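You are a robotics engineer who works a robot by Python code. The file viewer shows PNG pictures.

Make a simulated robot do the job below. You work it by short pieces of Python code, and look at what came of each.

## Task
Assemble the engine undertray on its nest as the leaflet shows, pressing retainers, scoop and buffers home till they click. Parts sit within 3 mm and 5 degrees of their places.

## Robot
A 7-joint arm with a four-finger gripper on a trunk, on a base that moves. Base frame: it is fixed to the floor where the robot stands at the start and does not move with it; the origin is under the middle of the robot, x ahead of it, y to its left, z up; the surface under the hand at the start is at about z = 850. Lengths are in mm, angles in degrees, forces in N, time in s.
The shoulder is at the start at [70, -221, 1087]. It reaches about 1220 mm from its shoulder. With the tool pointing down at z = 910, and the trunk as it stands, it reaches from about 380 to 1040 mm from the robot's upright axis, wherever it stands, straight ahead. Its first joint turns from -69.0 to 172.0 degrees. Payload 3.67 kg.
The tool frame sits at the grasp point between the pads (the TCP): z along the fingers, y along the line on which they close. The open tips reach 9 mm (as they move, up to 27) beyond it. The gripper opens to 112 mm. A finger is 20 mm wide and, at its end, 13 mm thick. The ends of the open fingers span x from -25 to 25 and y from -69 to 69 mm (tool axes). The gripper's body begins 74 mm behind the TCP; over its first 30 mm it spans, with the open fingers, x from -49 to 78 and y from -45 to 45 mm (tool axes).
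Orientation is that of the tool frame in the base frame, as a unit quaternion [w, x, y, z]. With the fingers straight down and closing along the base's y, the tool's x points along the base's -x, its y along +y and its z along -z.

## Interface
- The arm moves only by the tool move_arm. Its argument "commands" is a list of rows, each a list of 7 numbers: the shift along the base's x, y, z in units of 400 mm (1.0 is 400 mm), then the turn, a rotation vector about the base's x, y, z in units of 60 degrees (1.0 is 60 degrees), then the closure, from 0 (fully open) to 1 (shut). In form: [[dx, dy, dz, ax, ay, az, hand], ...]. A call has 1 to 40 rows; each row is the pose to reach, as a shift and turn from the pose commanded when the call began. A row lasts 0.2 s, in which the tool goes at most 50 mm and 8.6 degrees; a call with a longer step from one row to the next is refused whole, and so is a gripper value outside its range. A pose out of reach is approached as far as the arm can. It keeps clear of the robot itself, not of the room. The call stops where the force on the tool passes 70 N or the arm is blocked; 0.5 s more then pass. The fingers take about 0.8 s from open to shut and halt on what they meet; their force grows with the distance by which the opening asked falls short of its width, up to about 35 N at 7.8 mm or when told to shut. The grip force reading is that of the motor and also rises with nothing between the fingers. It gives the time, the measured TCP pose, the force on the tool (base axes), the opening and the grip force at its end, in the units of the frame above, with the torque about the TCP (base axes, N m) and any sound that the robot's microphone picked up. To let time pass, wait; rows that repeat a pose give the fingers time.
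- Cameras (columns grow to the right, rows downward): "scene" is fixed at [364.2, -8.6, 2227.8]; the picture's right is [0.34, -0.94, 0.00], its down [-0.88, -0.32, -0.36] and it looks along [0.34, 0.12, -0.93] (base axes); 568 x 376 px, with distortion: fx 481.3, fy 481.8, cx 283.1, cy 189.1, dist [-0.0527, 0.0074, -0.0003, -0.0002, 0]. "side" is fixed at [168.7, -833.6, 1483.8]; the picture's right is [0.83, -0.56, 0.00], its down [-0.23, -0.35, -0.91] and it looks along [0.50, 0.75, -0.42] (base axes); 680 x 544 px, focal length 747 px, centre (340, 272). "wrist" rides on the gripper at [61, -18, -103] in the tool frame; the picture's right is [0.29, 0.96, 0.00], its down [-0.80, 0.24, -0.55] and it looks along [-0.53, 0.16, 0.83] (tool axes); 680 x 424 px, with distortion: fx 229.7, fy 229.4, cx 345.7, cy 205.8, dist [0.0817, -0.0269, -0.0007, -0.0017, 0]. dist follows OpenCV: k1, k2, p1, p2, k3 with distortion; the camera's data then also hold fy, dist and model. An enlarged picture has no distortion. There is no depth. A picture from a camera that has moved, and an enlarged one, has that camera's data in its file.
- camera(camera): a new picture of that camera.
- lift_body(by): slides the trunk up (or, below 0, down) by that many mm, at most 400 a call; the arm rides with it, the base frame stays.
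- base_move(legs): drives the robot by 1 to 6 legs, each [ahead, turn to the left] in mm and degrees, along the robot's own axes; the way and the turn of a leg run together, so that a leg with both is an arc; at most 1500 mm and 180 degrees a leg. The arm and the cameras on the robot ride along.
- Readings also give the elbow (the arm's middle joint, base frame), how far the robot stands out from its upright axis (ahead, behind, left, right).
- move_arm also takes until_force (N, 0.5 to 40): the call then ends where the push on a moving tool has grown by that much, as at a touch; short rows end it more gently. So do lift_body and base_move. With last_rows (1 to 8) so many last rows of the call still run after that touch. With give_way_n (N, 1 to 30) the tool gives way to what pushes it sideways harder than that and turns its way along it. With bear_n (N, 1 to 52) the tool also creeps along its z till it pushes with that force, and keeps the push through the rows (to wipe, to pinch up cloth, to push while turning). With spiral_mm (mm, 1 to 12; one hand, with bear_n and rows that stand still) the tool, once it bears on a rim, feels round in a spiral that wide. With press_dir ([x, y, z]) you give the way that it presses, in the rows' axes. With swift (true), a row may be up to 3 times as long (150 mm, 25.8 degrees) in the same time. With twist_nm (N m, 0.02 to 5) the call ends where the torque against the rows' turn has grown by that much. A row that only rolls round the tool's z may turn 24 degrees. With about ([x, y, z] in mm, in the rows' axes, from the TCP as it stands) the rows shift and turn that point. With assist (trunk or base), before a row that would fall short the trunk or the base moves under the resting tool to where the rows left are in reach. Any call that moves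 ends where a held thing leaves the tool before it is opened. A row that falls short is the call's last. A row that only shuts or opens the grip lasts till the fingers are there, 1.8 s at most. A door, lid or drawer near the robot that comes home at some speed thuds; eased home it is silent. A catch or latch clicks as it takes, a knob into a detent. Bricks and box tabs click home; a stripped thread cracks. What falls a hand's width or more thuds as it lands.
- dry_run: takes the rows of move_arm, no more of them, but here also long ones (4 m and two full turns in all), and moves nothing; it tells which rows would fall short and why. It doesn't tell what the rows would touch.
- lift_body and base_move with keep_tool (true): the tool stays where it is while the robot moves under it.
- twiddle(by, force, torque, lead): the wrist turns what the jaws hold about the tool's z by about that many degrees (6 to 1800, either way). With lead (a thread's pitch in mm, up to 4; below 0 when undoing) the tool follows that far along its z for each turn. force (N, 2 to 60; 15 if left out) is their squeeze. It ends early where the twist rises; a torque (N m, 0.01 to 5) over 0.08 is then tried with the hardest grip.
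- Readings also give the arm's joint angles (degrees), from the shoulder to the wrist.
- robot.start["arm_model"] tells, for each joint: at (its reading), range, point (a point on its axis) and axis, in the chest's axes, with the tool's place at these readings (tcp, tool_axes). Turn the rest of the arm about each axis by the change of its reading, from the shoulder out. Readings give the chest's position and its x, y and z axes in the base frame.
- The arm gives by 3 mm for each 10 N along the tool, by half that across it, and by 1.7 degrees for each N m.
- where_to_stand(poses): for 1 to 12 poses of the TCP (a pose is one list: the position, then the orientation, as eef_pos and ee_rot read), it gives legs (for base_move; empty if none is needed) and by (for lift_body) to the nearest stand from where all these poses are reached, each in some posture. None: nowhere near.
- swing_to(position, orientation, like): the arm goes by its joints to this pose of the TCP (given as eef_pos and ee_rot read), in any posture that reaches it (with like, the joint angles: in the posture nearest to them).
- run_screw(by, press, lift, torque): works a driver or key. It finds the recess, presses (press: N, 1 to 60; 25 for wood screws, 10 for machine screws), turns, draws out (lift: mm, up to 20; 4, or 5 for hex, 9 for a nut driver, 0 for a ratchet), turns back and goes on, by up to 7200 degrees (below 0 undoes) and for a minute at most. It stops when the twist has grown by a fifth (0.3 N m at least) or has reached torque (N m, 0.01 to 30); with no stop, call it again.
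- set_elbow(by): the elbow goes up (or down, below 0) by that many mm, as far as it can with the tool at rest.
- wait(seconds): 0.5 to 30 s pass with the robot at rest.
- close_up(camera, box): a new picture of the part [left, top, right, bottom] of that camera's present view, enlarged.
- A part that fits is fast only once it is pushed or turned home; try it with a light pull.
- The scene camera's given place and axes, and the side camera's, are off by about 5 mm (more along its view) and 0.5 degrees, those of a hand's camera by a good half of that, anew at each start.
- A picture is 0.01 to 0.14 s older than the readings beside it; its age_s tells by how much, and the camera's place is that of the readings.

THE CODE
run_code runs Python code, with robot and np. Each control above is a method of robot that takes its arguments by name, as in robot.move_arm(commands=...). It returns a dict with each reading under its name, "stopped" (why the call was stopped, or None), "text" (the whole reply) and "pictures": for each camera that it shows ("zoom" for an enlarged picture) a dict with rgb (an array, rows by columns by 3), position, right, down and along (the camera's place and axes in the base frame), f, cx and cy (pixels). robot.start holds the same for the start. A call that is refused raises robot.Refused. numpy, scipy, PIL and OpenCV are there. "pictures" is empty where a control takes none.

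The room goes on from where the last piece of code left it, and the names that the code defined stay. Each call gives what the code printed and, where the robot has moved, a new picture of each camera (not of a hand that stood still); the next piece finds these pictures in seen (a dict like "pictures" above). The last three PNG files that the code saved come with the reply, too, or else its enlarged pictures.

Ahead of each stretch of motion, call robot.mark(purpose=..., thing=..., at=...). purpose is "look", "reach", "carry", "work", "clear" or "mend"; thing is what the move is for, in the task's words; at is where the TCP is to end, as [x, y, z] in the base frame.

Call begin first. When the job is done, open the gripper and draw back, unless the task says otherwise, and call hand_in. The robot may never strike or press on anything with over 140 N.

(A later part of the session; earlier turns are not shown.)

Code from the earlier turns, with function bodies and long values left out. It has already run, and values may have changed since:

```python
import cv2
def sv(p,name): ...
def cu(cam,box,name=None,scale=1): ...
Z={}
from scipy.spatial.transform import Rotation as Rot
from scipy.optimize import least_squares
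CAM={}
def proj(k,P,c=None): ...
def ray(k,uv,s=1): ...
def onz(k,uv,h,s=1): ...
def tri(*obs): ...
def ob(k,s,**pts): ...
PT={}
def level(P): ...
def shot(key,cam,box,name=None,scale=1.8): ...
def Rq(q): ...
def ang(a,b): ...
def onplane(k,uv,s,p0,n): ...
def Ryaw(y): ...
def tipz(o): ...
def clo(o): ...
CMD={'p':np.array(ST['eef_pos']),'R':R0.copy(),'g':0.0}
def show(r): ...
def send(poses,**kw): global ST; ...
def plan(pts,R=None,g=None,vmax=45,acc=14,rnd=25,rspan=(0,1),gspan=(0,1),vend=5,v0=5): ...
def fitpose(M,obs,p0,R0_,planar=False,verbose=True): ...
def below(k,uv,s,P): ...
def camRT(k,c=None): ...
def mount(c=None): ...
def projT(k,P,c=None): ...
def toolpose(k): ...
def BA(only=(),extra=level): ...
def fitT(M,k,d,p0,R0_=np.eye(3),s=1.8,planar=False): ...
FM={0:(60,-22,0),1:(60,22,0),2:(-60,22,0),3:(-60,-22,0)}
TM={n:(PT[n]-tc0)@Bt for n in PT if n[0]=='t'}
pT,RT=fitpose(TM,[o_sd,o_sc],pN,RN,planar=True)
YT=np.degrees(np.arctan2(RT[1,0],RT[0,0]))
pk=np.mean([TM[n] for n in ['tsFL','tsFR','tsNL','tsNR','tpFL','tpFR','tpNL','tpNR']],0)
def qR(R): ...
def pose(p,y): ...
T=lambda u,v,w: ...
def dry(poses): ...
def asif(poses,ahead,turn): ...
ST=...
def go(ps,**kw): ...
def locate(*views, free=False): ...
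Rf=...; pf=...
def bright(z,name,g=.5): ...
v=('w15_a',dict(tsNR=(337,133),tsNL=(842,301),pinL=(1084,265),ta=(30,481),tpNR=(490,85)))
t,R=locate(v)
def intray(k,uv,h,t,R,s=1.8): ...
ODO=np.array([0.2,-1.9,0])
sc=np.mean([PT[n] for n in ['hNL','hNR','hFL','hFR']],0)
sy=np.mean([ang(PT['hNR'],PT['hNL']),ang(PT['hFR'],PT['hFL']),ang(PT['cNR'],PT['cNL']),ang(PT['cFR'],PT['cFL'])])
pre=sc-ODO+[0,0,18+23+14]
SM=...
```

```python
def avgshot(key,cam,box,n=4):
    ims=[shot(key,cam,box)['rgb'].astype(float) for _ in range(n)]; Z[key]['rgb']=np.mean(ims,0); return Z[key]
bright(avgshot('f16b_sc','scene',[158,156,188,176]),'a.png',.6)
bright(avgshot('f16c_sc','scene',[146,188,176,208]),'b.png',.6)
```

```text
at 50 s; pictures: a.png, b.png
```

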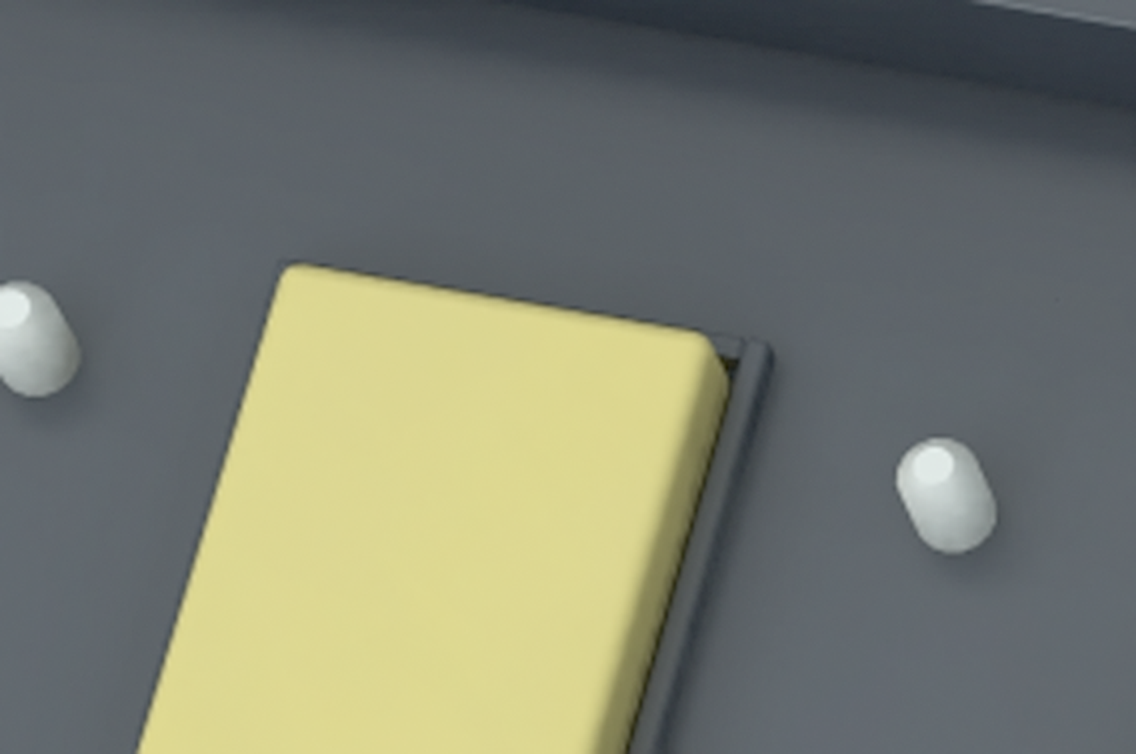

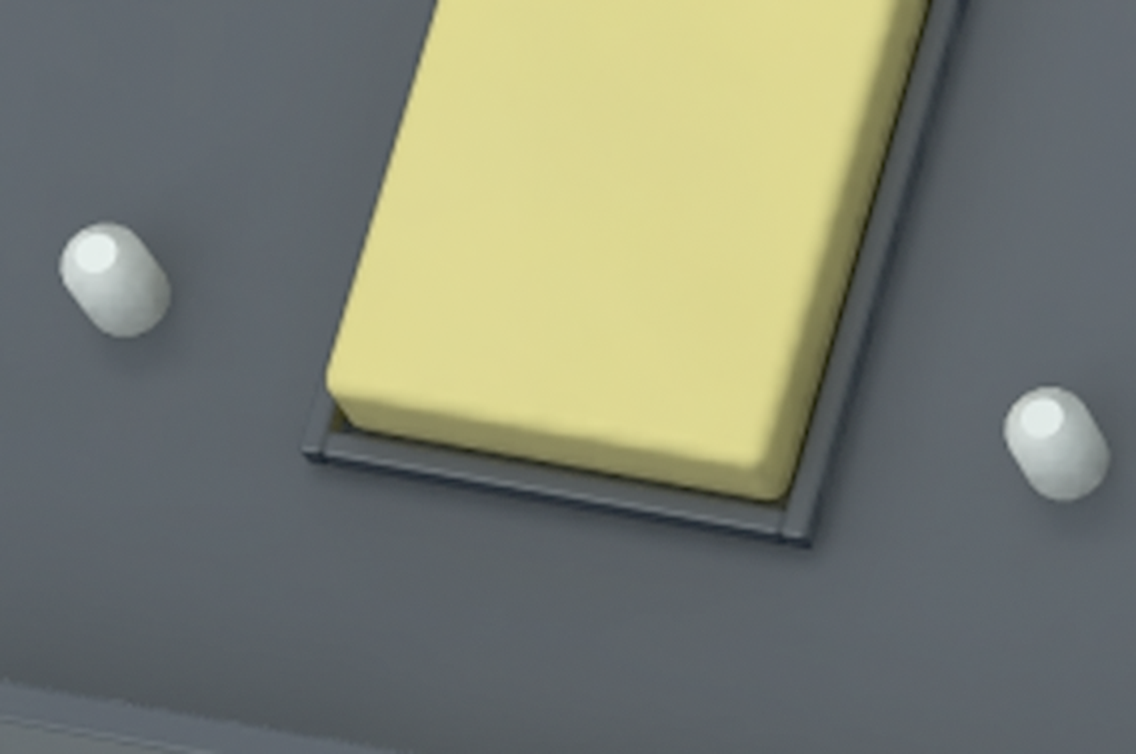

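```python
Rt=Rq(ST['ee_rot'])
tgt=CMD['p']+Rt@np.array([0.6,-0.5,0])+[0,0,-30.4]
robot.mark(purpose='reach',thing='heat shield',at=list(tgt))
ps=plan([tgt],g=clo(70),vmax=12,acc=5,vend=2)
ps+=[(tgt,CMD['R'],clo(62)),(tgt,CMD['R'],clo(55))]
go(ps)
shot('w17_a','wrist',[170,0,560,280],'c.png')
shot('s17_sd','side',[258,272,372,363],'a.png')
```

```text
t 51.9 pos [761.2, 133.9, 878.0] yaw -83.51 zaxis [-0.08 -0.09] F [-0.2, 0.9, 1.2] T [-0.2, -0.03, -0.03] open 62.1 gf 26.3 stop None
   mean force: [-0.54, 0.18, 0.75]
   joint angles: [136.1, 46.8, 34.2, 123.9, -72.8, -59.7, 172.4]
   joints allow a turn about the tool's z of: [90.0, -340.0]
cmd [757.7  134.43 876.31]
at 52 s; pictures: scene, wrist, side, c.png, a.png
```

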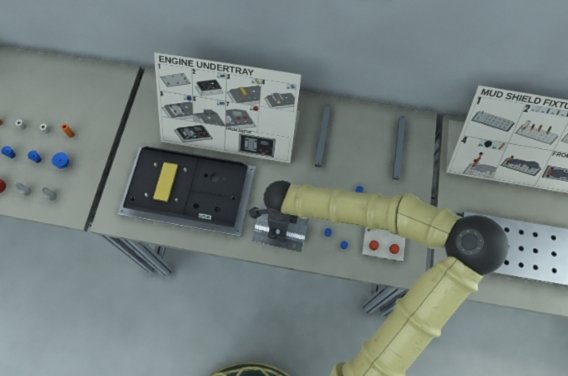

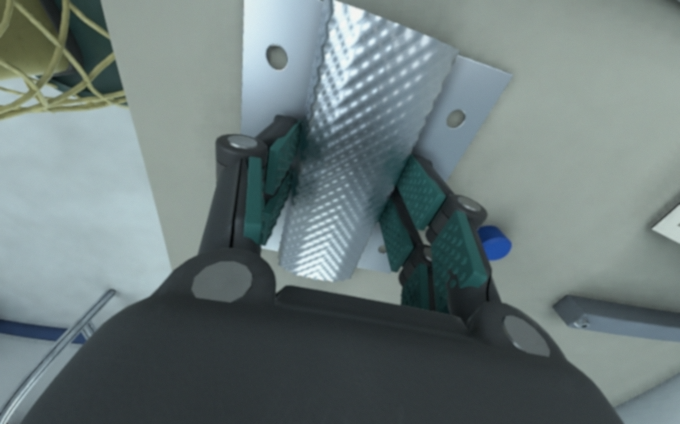

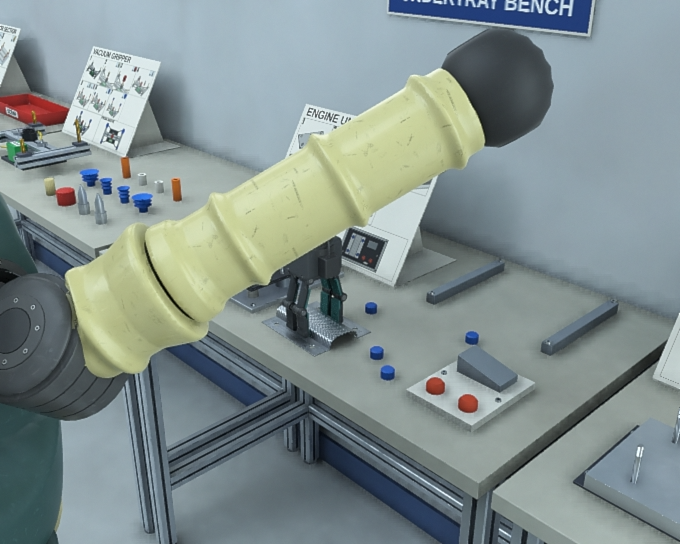

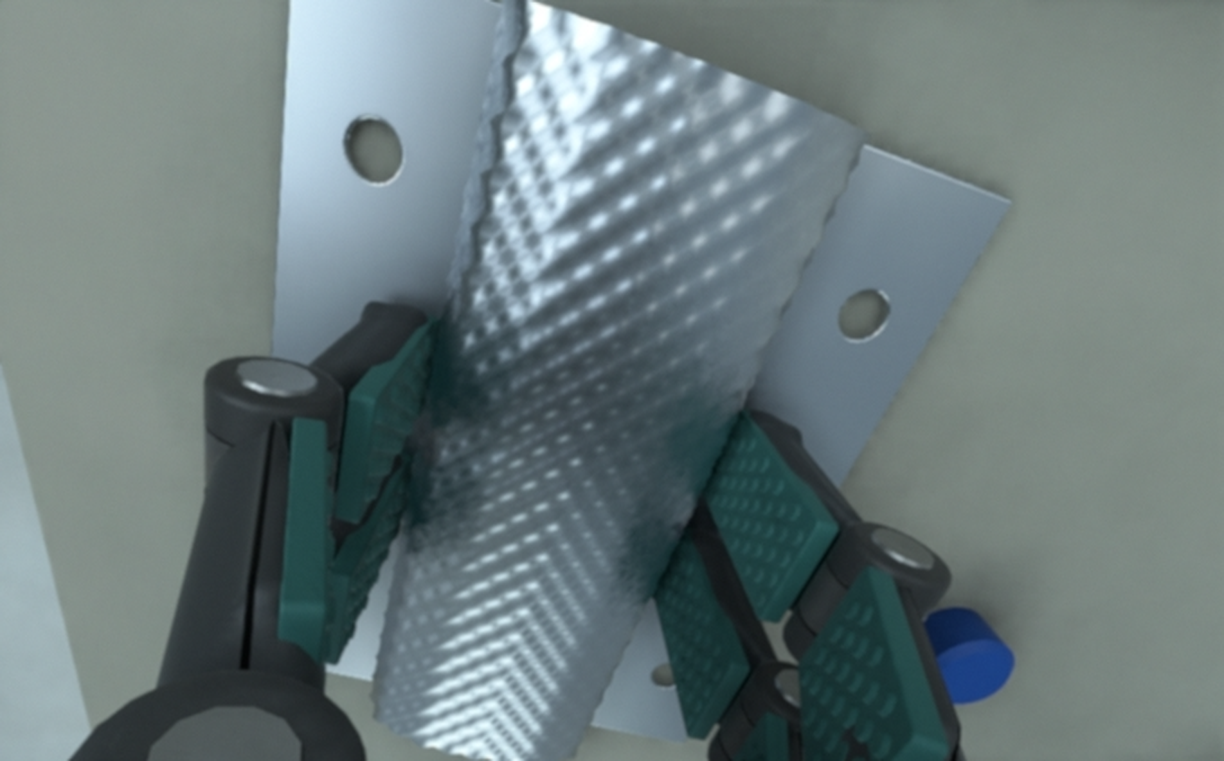

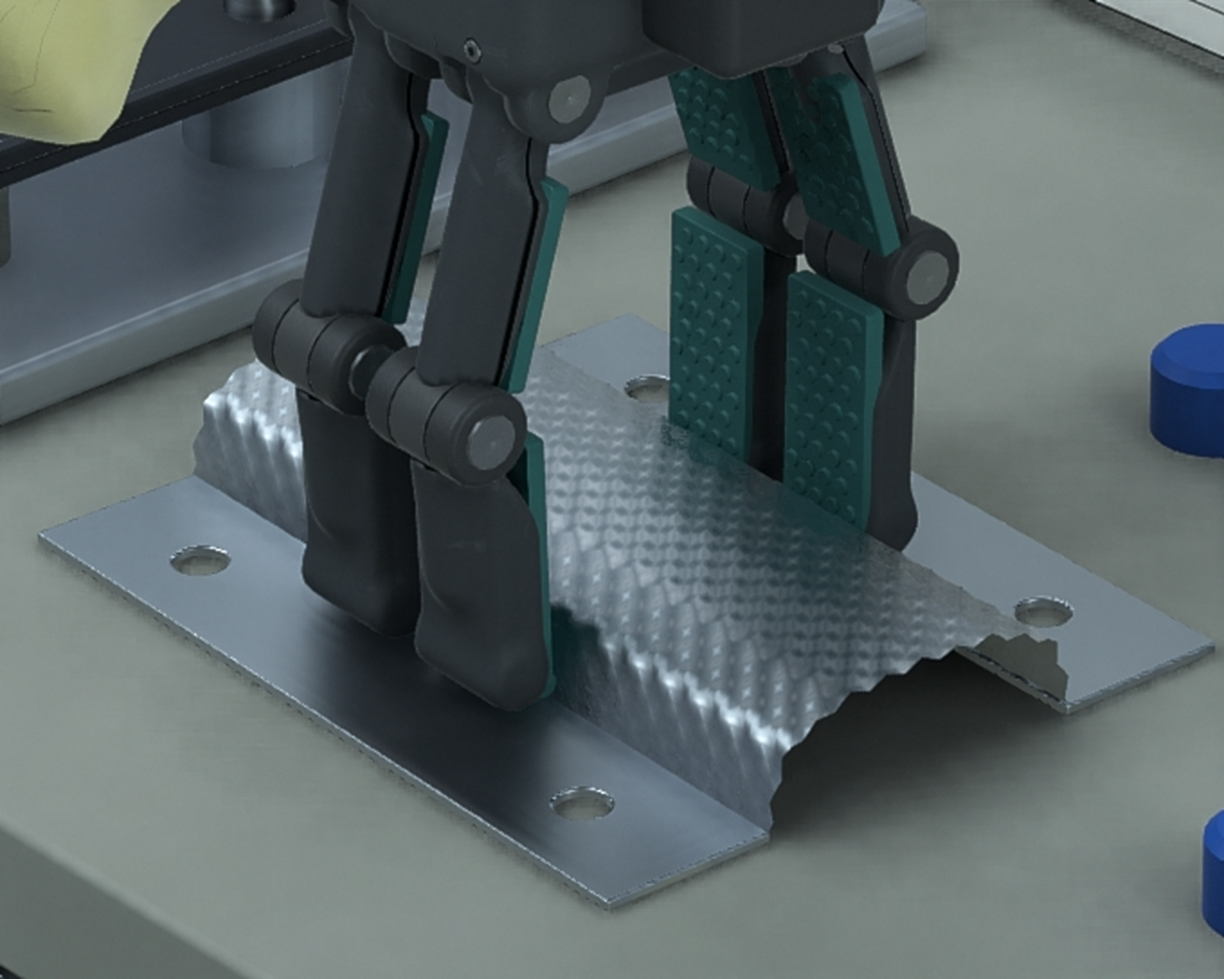

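```python
CMD['p']=CMD['p']+[2.3,0.5,1.6]
import re
def send(poses,**kw):
    global ST
    p_start=CMD['p'].copy()
    rows=[list((p-CMD['p'])/400)+list(np.degrees(Rot.from_matrix(R@CMD['R'].T).as_rotvec())/60)+[float(g)] for p,R,g in poses]
    r=robot.move_arm(commands=[[float(x) for x in w] for w in rows],**kw); ST=r
    p,R,g=poses[-1]; CMD.update(p=np.array(p,float),R=R,g=g)
    m=meas()
    if r['stopped'] and "row's line" in r['stopped']:
        i=int(re.search(r'row (\d+)',r['stopped']).group(1)); P=np.array([p_start]+[q[0] for q in poses[:i]])
        D=np.concatenate([np.linspace(P[j],P[j+1],30) for j in range(len(P)-1)]); CMD['p']=D[np.argmin(np.linalg.norm(D-m,axis=1))]; CMD['R']=poses[i-1][1]; CMD['g']=poses[i-1][2]
    elif r['stopped'] or 'out of reach' in r['text']: CMD['p']=m; CMD['R']=Rq(r['ee_rot'])
    elif 'bear_n' in kw: CMD['p']=m
    show(r); print('   meas',m,'err',m-CMD['p']); return r
def meas():
    a=np.array(ST['eef_pos']); w=ST['pictures'].get('wrist')
    if w is None: return a
    Z['wx_x']=dict(w); CAM['wx_x']='wrist'; return (a+toolpose('wx_x')[0])/2
ps_,Rs_=fitT(SM,'w17_a',dict(hNL=(374,150),hFL=(864,315),cFL=(1012,202)),np.array([0,0,26.]),planar=True)
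stc=np.mean([TM[n] for n in ['tsFL','tsFR','tsNL','tsNR']],0); stc[2]=0; print(stc)
Rg=Ryaw(YT)@Rs_.T; pg=pT+RT@stc+[0,0,1.6]-Rg@ps_-ODO; hov=pg+[0,0,17.5]
robot.mark(purpose='carry',thing='heat shield',at=list(pg))
go(plan([CMD['p']+[0,0,100],hov+[0,0,48],hov],R=Rg,rnd=[35,25],rspan=(.18,.86),vmax=36,acc=8,vend=2,v0=3))
shot('w18_a','wrist',[170,0,560,280],'c.png')
bright(shot('s18_sc','scene',[125,150,220,213]),'a.png',.8)
```

```text
in tool: res 0.6 p [-1.51 -0.15 26.85] rot [0.   0.   0.09]
[-0.92 62.43  0.  ]
t 56.3 pos [759.3, 503.6, 930.5] yaw 9.76 zaxis [ 0.13 -0.22] F [-0.1, 0.0, -0.9] T [0.01, 0.0, 0.04] open 62.1 gf 26.3 stop None
   joint angles: [114.1, 15.0, 62.4, 85.6, -64.1, -72.9, 82.7]
   joints allow a turn about the tool's z of: [130.0, -260.0]
   meas [759.3 503.6 930.5] err [ 0.7   0.21 -0.53]
cmd [758.6  503.39 931.03]
at 56 s; pictures: scene, wrist, side, c.png, a.png
```

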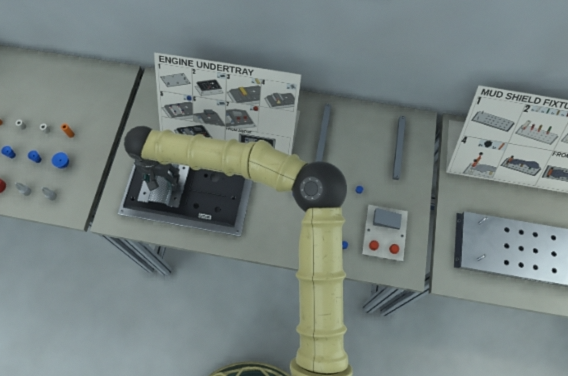

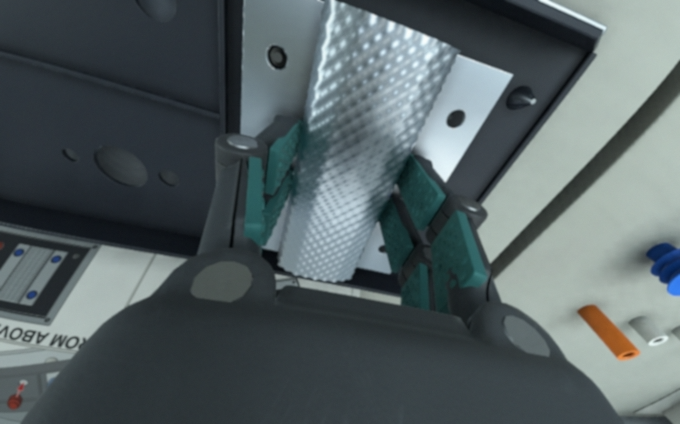

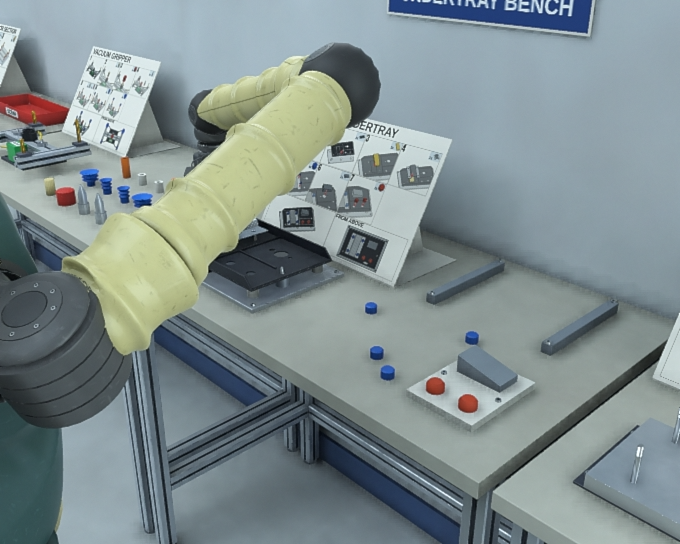

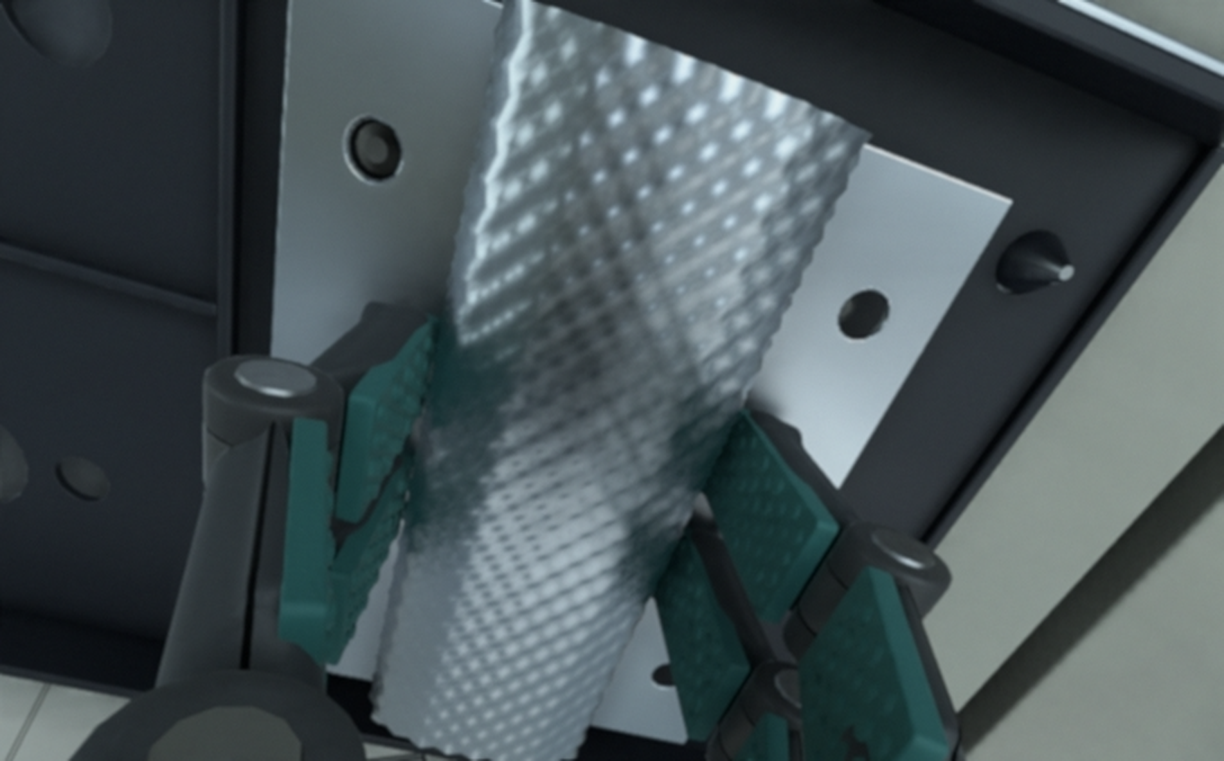

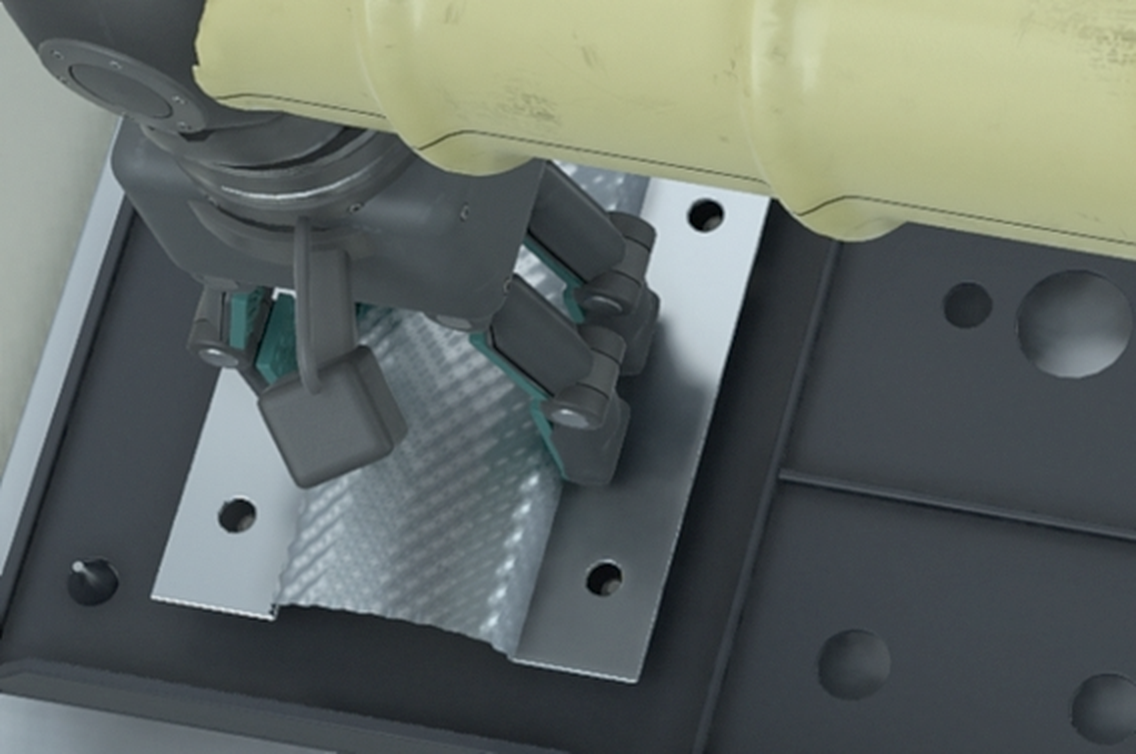

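```python
print(ST['pictures'].keys())
t,R=locate(('w18_a',dict(tsNR=(375,149),pinL=(1066,272),ta=(83,478))))
c=(t+R@ps_-pT)@RT; print('shield centre',c,'rot',np.degrees(Rot.from_matrix(R@Rs_@Ryaw(YT).T).as_rotvec()))
for a,b in [((237,516),(251,524)),((604,579),(616,587)),((705,216),(717,226))]:
    print((onz('f16_sc',b,pT[2]+12.2,2)-onz('s18_sc',a,pT[2]+c[2],2))@RT)
e=stc-c; e[2]=0; print(e)
if np.linalg.norm(e)<2:
    e=RT@e; tgt=CMD['p']+e+[0,0,-(c[2]-1.2)]
    robot.mark(purpose='carry',thing='heat shield',at=list(tgt))
    send(plan([CMD['p']+e+[0,0,-4],tgt],vmax=3,acc=1.2,rnd=3,v0=2,vend=1),until_force=6)
    shot('w19_a','wrist',[170,0,560,280],'c.png')
```

```text
dict_keys([])
locate: res [ 0.1 -0.8 -0.3  0.2  0.2  0.9] dx [ 0.02 -2.26  0.91 -0.03 -0.03  0.02]
shield centre [-0.76 63.31 19.48] rot [-0.1  -0.1  -0.25]
[ 0.89 -1.36 -7.28]
[ 0.81 -1.32 -7.28]
[ 0.73 -1.54 -7.28]
[-0.16 -0.88  0.  ]
t 58.0 pos [758.4, 501.5, 912.8] yaw 9.76 zaxis [ 0.12 -0.1 ] F [0.6, 0.3, -0.9] T [-0.01, 0.0, 0.0] open 62.1 gf 26.4 stop None
   joint angles: [113.5, 14.9, 61.4, 86.1, -64.6, -71.4, 82.9]
   joints allow a turn about the tool's z of: [130.0, -260.0]
   meas [758.4 501.5 912.8] err [-0.2  -0.99  0.05]
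at 58 s; pictures: scene, wrist, side, c.png
```

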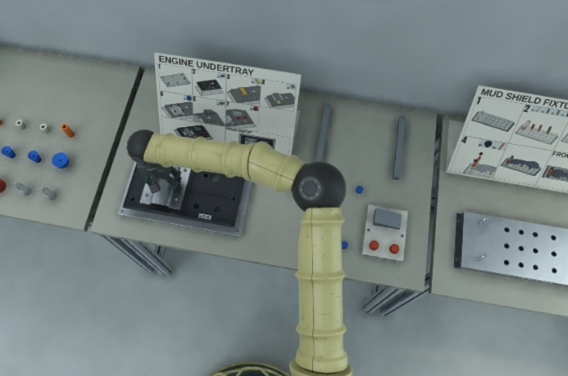

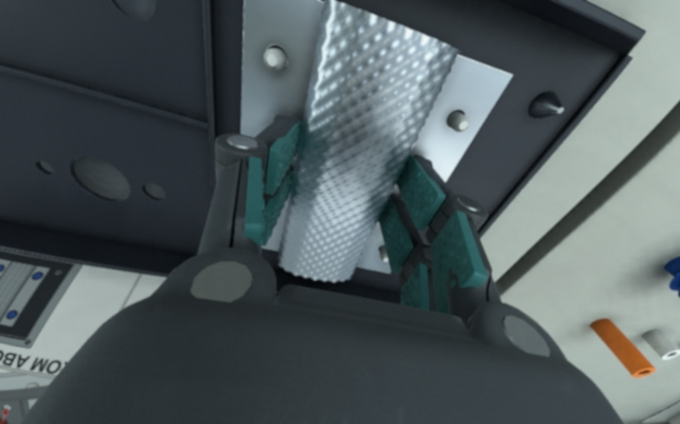

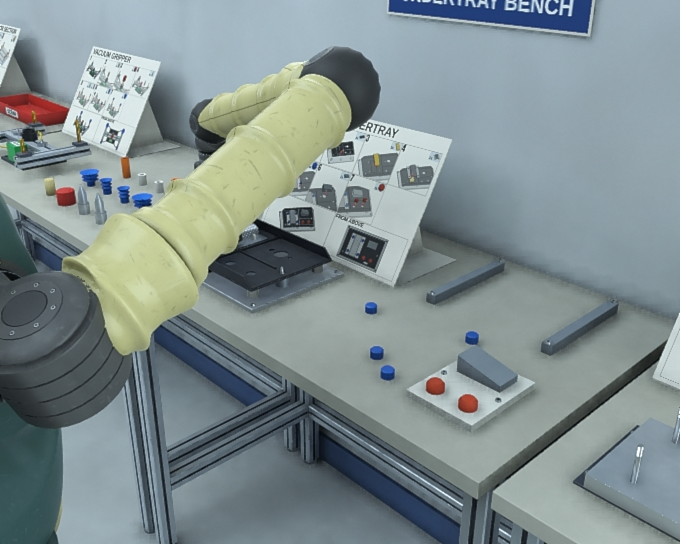

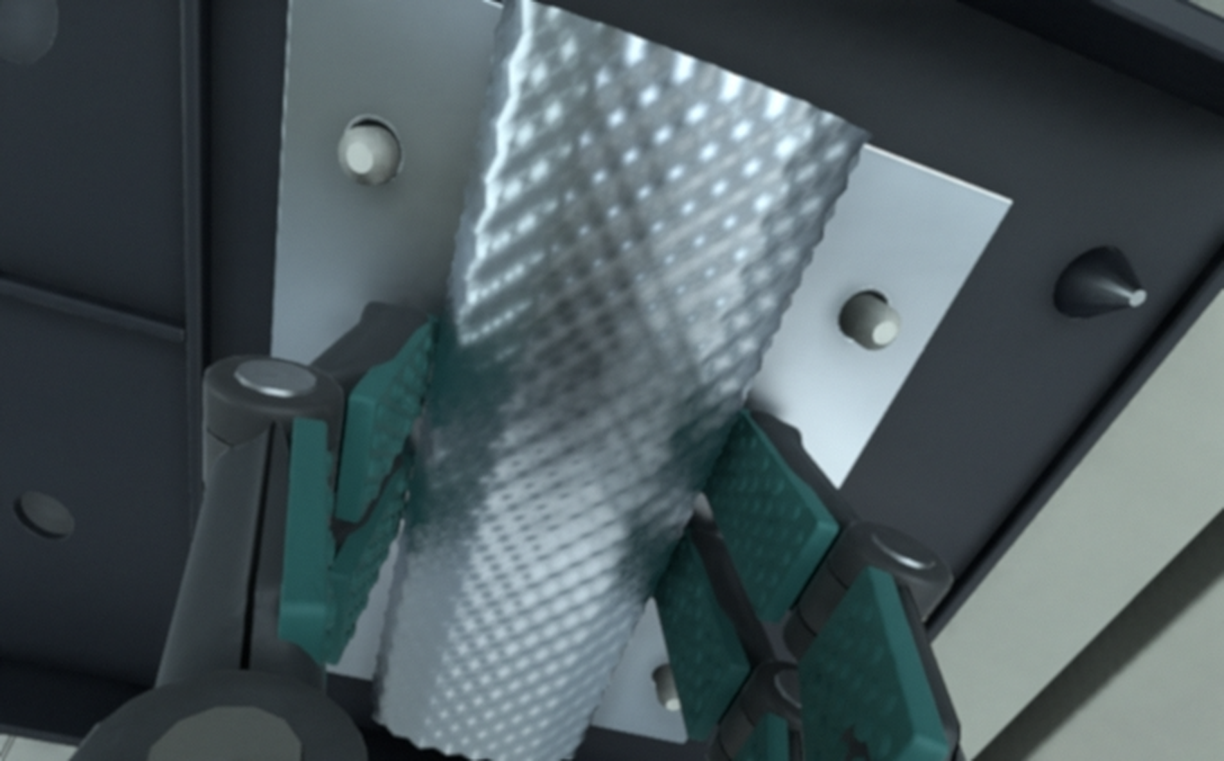

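```python
from scipy.spatial import ConvexHull
def contour(k,col,near):
    im=Z[k]['rgb'].astype(np.float32); im=cv2.resize(im,None,fx=2,fy=2,interpolation=cv2.INTER_CUBIC)
    s=im[...,2]-np.maximum(im[...,0],im[...,1]) if col=='b' else im[...,0]-np.maximum(im[...,1],im[...,2])
    m=(cv2.GaussianBlur(s,(0,0),1.2)>28).astype('uint8')
    cs=[c[:,0,:] for c in cv2.findContours(m,cv2.RETR_EXTERNAL,cv2.CHAIN_APPROX_NONE)[0] if len(c)>60]
    c=min(cs,key=lambda c:np.linalg.norm(c.mean(0)/2-near)); return (c[::3]+.5)/2
aa=np.linspace(0,2*np.pi,72,endpoint=False)
def lathe(prof): return np.concatenate([np.stack([r*np.cos(aa),r*np.sin(aa),np.full(72,z)],1) for r,z in prof])
def sdist(pts,uv):
    eq=ConvexHull(uv).equations; return (pts@eq[:,:2].T+eq[:,2]).max(1)
vs=[('w2_b','r4'),('parts_sd','r4'),('parts_sc','r4'),('sh_sd','r2'),('w0_sh','r2'),('parts_sc','r2')]
cs=[contour(k,'b',proj(k,PT[n])) for k,n in vs]
def f(x):
    M=lathe([(x[0],-x[1]),(x[0],-x[2]),(x[0]-x[2],0)]); P={'r4':x[3:6],'r2':x[6:9]}
    return np.concatenate([sdist(c,proj(k,P[n]+M)) for c,(k,n) in zip(cs,vs)])
s=least_squares(f,np.r_[11,14.5,2,PT['r4'],PT['r2']],loss='soft_l1'); print(s.x,np.std(s.fun))
robot.mark(purpose='clear',thing='heat shield',at=list(CMD['p']+[0,0,60]))
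send([(CMD['p']+[0,0,-.5],CMD['R'],clo(72))])
RR=Ryaw(YT+90)
gR=PT['r2']-ODO-RR@np.array([15.5,0,17.0]); pre=gR+[0,0,22]
robot.mark(purpose='reach',thing='retainer',at=list(gR))
go(plan([CMD['p']+[0,0,65],pre+[0,0,70],pre],R=RR,g=clo(36),rnd=[30,45],rspan=(.1,.9),gspan=(.15,.8),vend=3,acc=12))
shot('w20_a','wrist',[250,70,450,230],'c.png')
bright(shot('s20_sc','scene',[125,150,220,213]),'a.png',.8)
```

```text
[ 10.56  14.95   2.15 953.73 -52.31 865.04 792.13  -4.16 865.07] 3.3902443884231332
t 58.6 pos [760.2, 503.3, 912.3] yaw 9.76 zaxis [ 0.01 -0.11] F [-0.8, -0.3, -1.1] T [-0.02, 0.0, 0.0] open 72.6 gf 0.1 stop None
   joint angles: [113.5, 14.8, 61.4, 86.0, -64.5, -71.3, 82.9]
   joints allow a turn about the tool's z of: [130.0, -260.0]
   meas [760.2 503.3 912.3] err [1.6  0.81 0.05]
t 63.1 pos [785.7, 11.9, 902.1] yaw 99.98 zaxis [-0.07 -0.09] F [0.5, -0.4, 0.0] T [0.02, -0.01, 0.01] open 37.3 gf 0.2 stop None
   joint angles: [121.7, 74.0, 59.1, 126.5, -83.5, -85.0, -18.4]
   joints allow a turn about the tool's z of: [190.0, -150.0]
   meas [785.7  11.9 902.1] err [-3.29 -1.51 -1.5 ]
cmd [788.99  13.41 903.6 ]
at 63 s; pictures: scene, wrist, side, c.png, a.png
```

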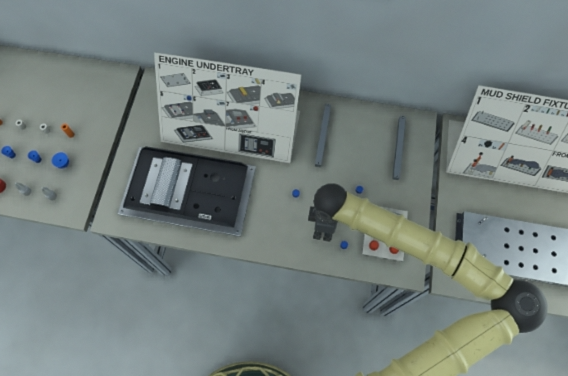

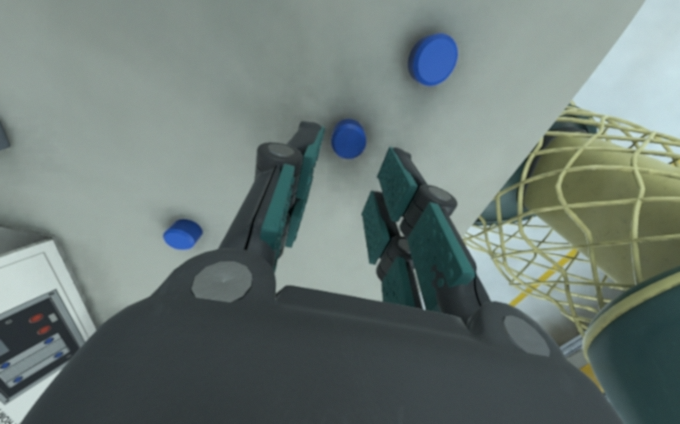

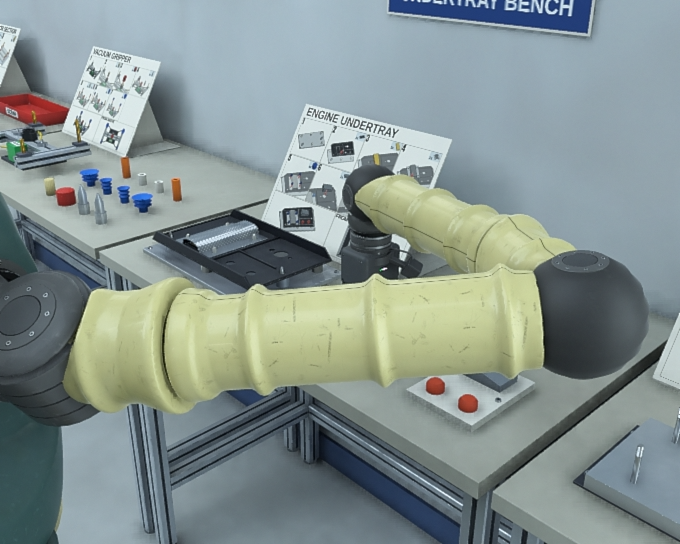

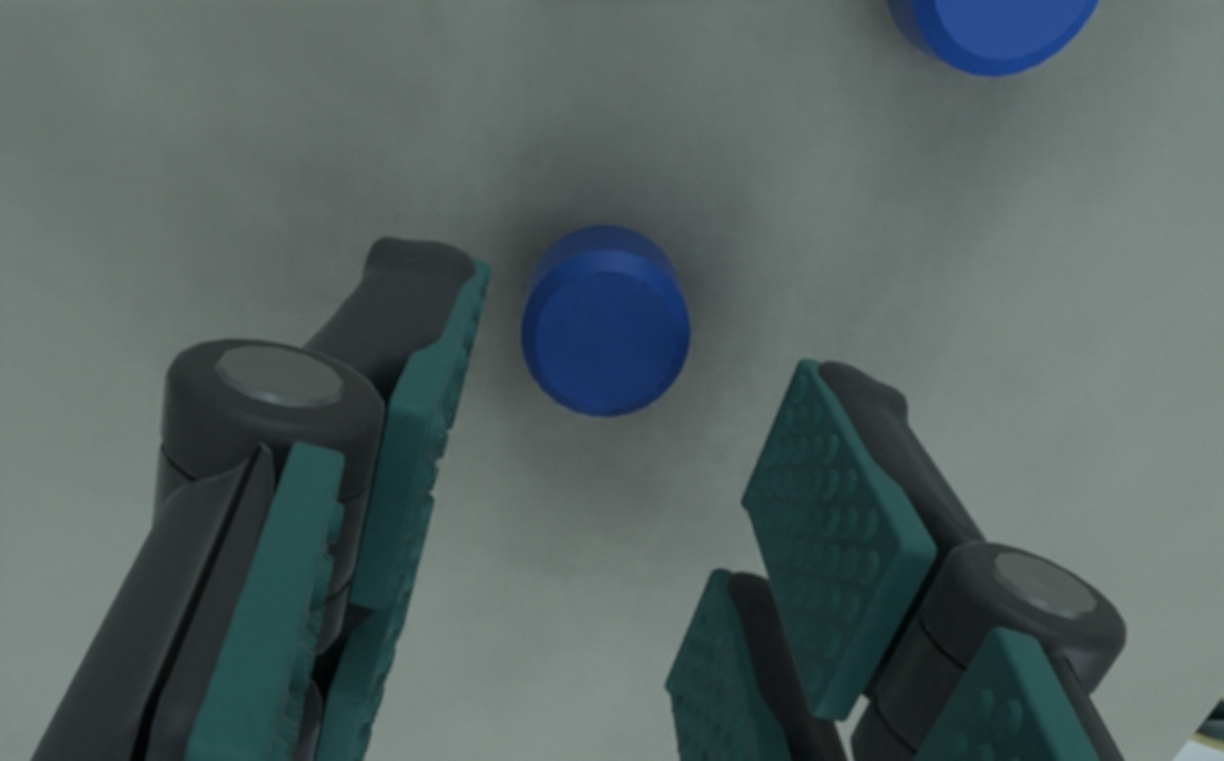

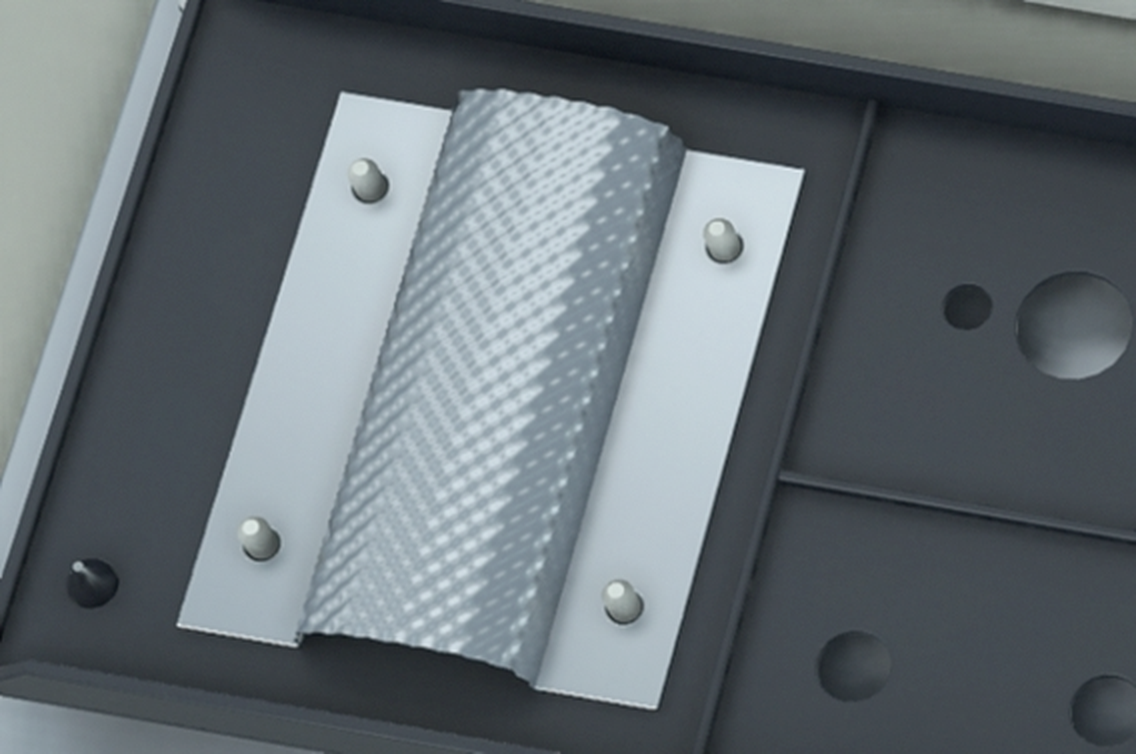

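```python
print(ST['elbow'])
RM=lathe([(10.55,14.8),(10.55,2.1),(8.5,0)])
def fitround(k,col,M,p0,zsig=1.5,sel=None):
    c=contour(k,col,projT(k,p0))
    if sel is not None: c=c[sel(c*1.8)]
    t,R=toolpose(k); Mr=M@np.diag([1,-1,-1])@R   # upright in the world
    x=np.array(p0,float)
    for th in (6,3,1.5,1):
        def f(x):
            d=sdist(c,projT(k,x+Mr)); d=np.where(d<0,-th*np.tanh(-d/th),d); return np.r_[d/4,(x[2]-p0[2])/zsig]
        x=least_squares(f,x).x
    d=sdist(c,projT(k,x+Mr)); print('top centre in tool',x,'inliers %.2f'%np.mean(np.abs(d)<1)); return x
t,R=toolpose('w20_a'); p0=(PT['r2']-ODO-(t+np.array(ST['eef_pos']))/2)@R; print(p0)
pr=fitround('w20_a','b',RM,p0)
tgt=CMD['p']+R@(pr-[15.5,0,16.0])
robot.mark(purpose='reach',thing='retainer',at=list(tgt))
ps=plan([tgt+[0,0,12],tgt],g=clo(32),vmax=9,acc=4,vend=2,v0=3,rnd=6)
ps+=[(tgt,CMD['R'],clo(22)),(tgt,CMD['R'],clo(12.5))]
go(ps)
shot('w21_a','wrist',[250,70,450,230],'c.png')
```

```text
[679.7, -455.0, 1162.9]
[14.75 -3.34 37.26]
top centre in tool [16.72 -2.52 36.96] inliers 0.87
t 65.1 pos [791.5, 11.9, 881.9] yaw 99.98 zaxis [-0.16 -0.01] F [0.5, 0.0, 0.8] T [0.06, 0.02, 0.01] open 22.0 gf 31.0 stop None
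   mean force: [0.05, -0.16, 0.18]
   joint angles: [120.4, 73.8, 57.8, 126.0, -84.9, -83.1, -18.7]
   joints allow a turn about the tool's z of: [190.0, -150.0]
   meas [791.5  11.9 881.9] err [-0.21 -0.71 -0.74]
cmd [791.71  12.61 882.64]
at 65 s; pictures: scene, wrist, side, c.png
```

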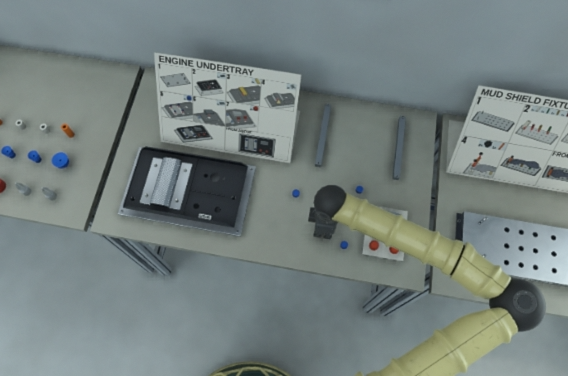

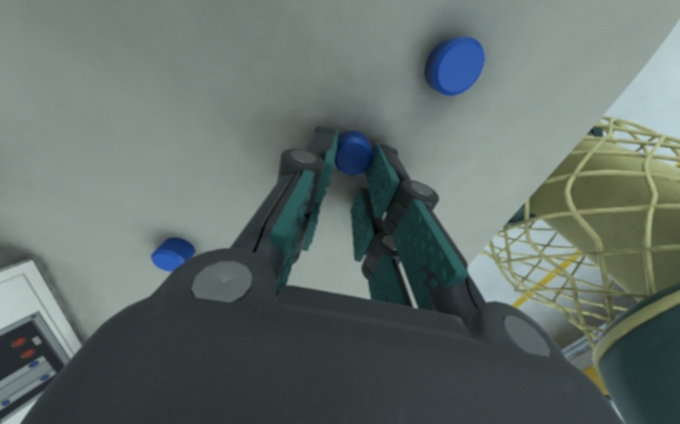

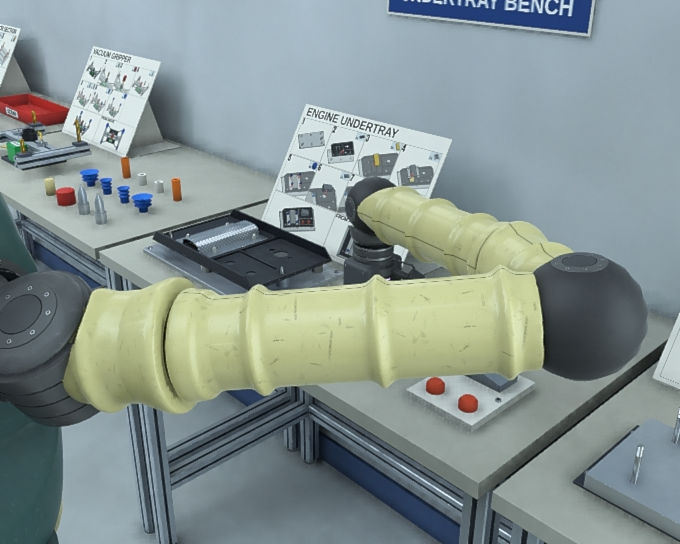

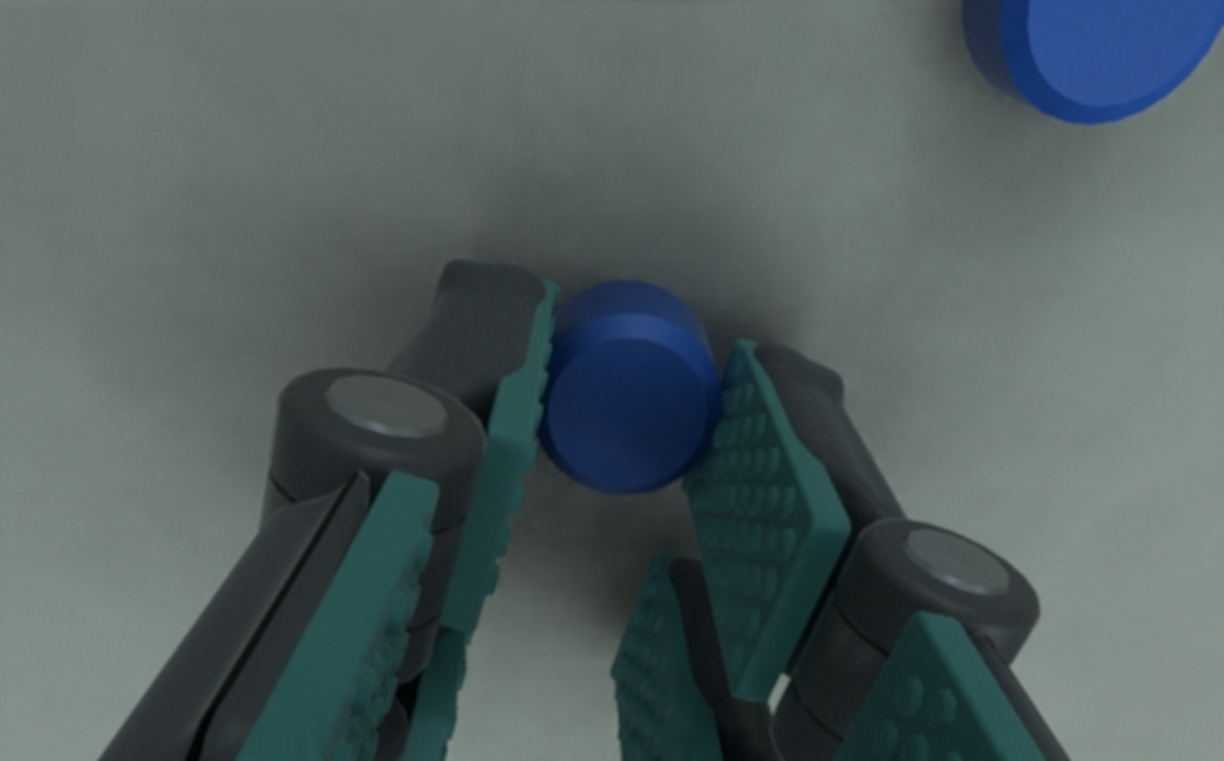

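```python
pr=fitround('w21_a','b',RM,np.array([15.5,0,16.2]),zsig=.7)
def carry_round(stud,R,pr,htop,thing):
    s=TM[stud].copy(); s[2]=htop; hov=pT+RT@s-ODO-R@pr
    robot.mark(purpose='carry',thing=thing,at=list(hov))
    up=CMD['p'].copy(); up[2]=975; c=hov.copy(); c[2]=978
    go(plan([up,c,hov],R=R,rnd=[45,28],rspan=(.15,.85),vmax=45,acc=11,vend=2,v0=4))
carry_round('tsFL',RR,pr,30.5,'retainer')
shot('w22_a','wrist',[200,0,600,280],'c.png')
bright(shot('s22_sc','scene',[115,140,210,203]),'a.png',.8)
```

```text
top centre in tool [16.    0.03 16.22] inliers 0.28
t 69.9 pos [800.5, 573.6, 931.1] yaw 99.98 zaxis [-0.16 -0.01] F [-0.7, 0.3, 0.3] T [0.04, -0.01, 0.01] open 22.0 gf 31.1 stop None
   joint angles: [106.5, 9.1, 69.7, 69.3, -68.2, -80.1, -13.0]
   joints allow a turn about the tool's z of: [210.0, -160.0]
   meas [800.5 573.6 931.1] err [ 2.35 -0.66 -0.69]
cmd [798.15 574.26 931.79]
at 70 s; pictures: scene, wrist, side, c.png, a.png
```

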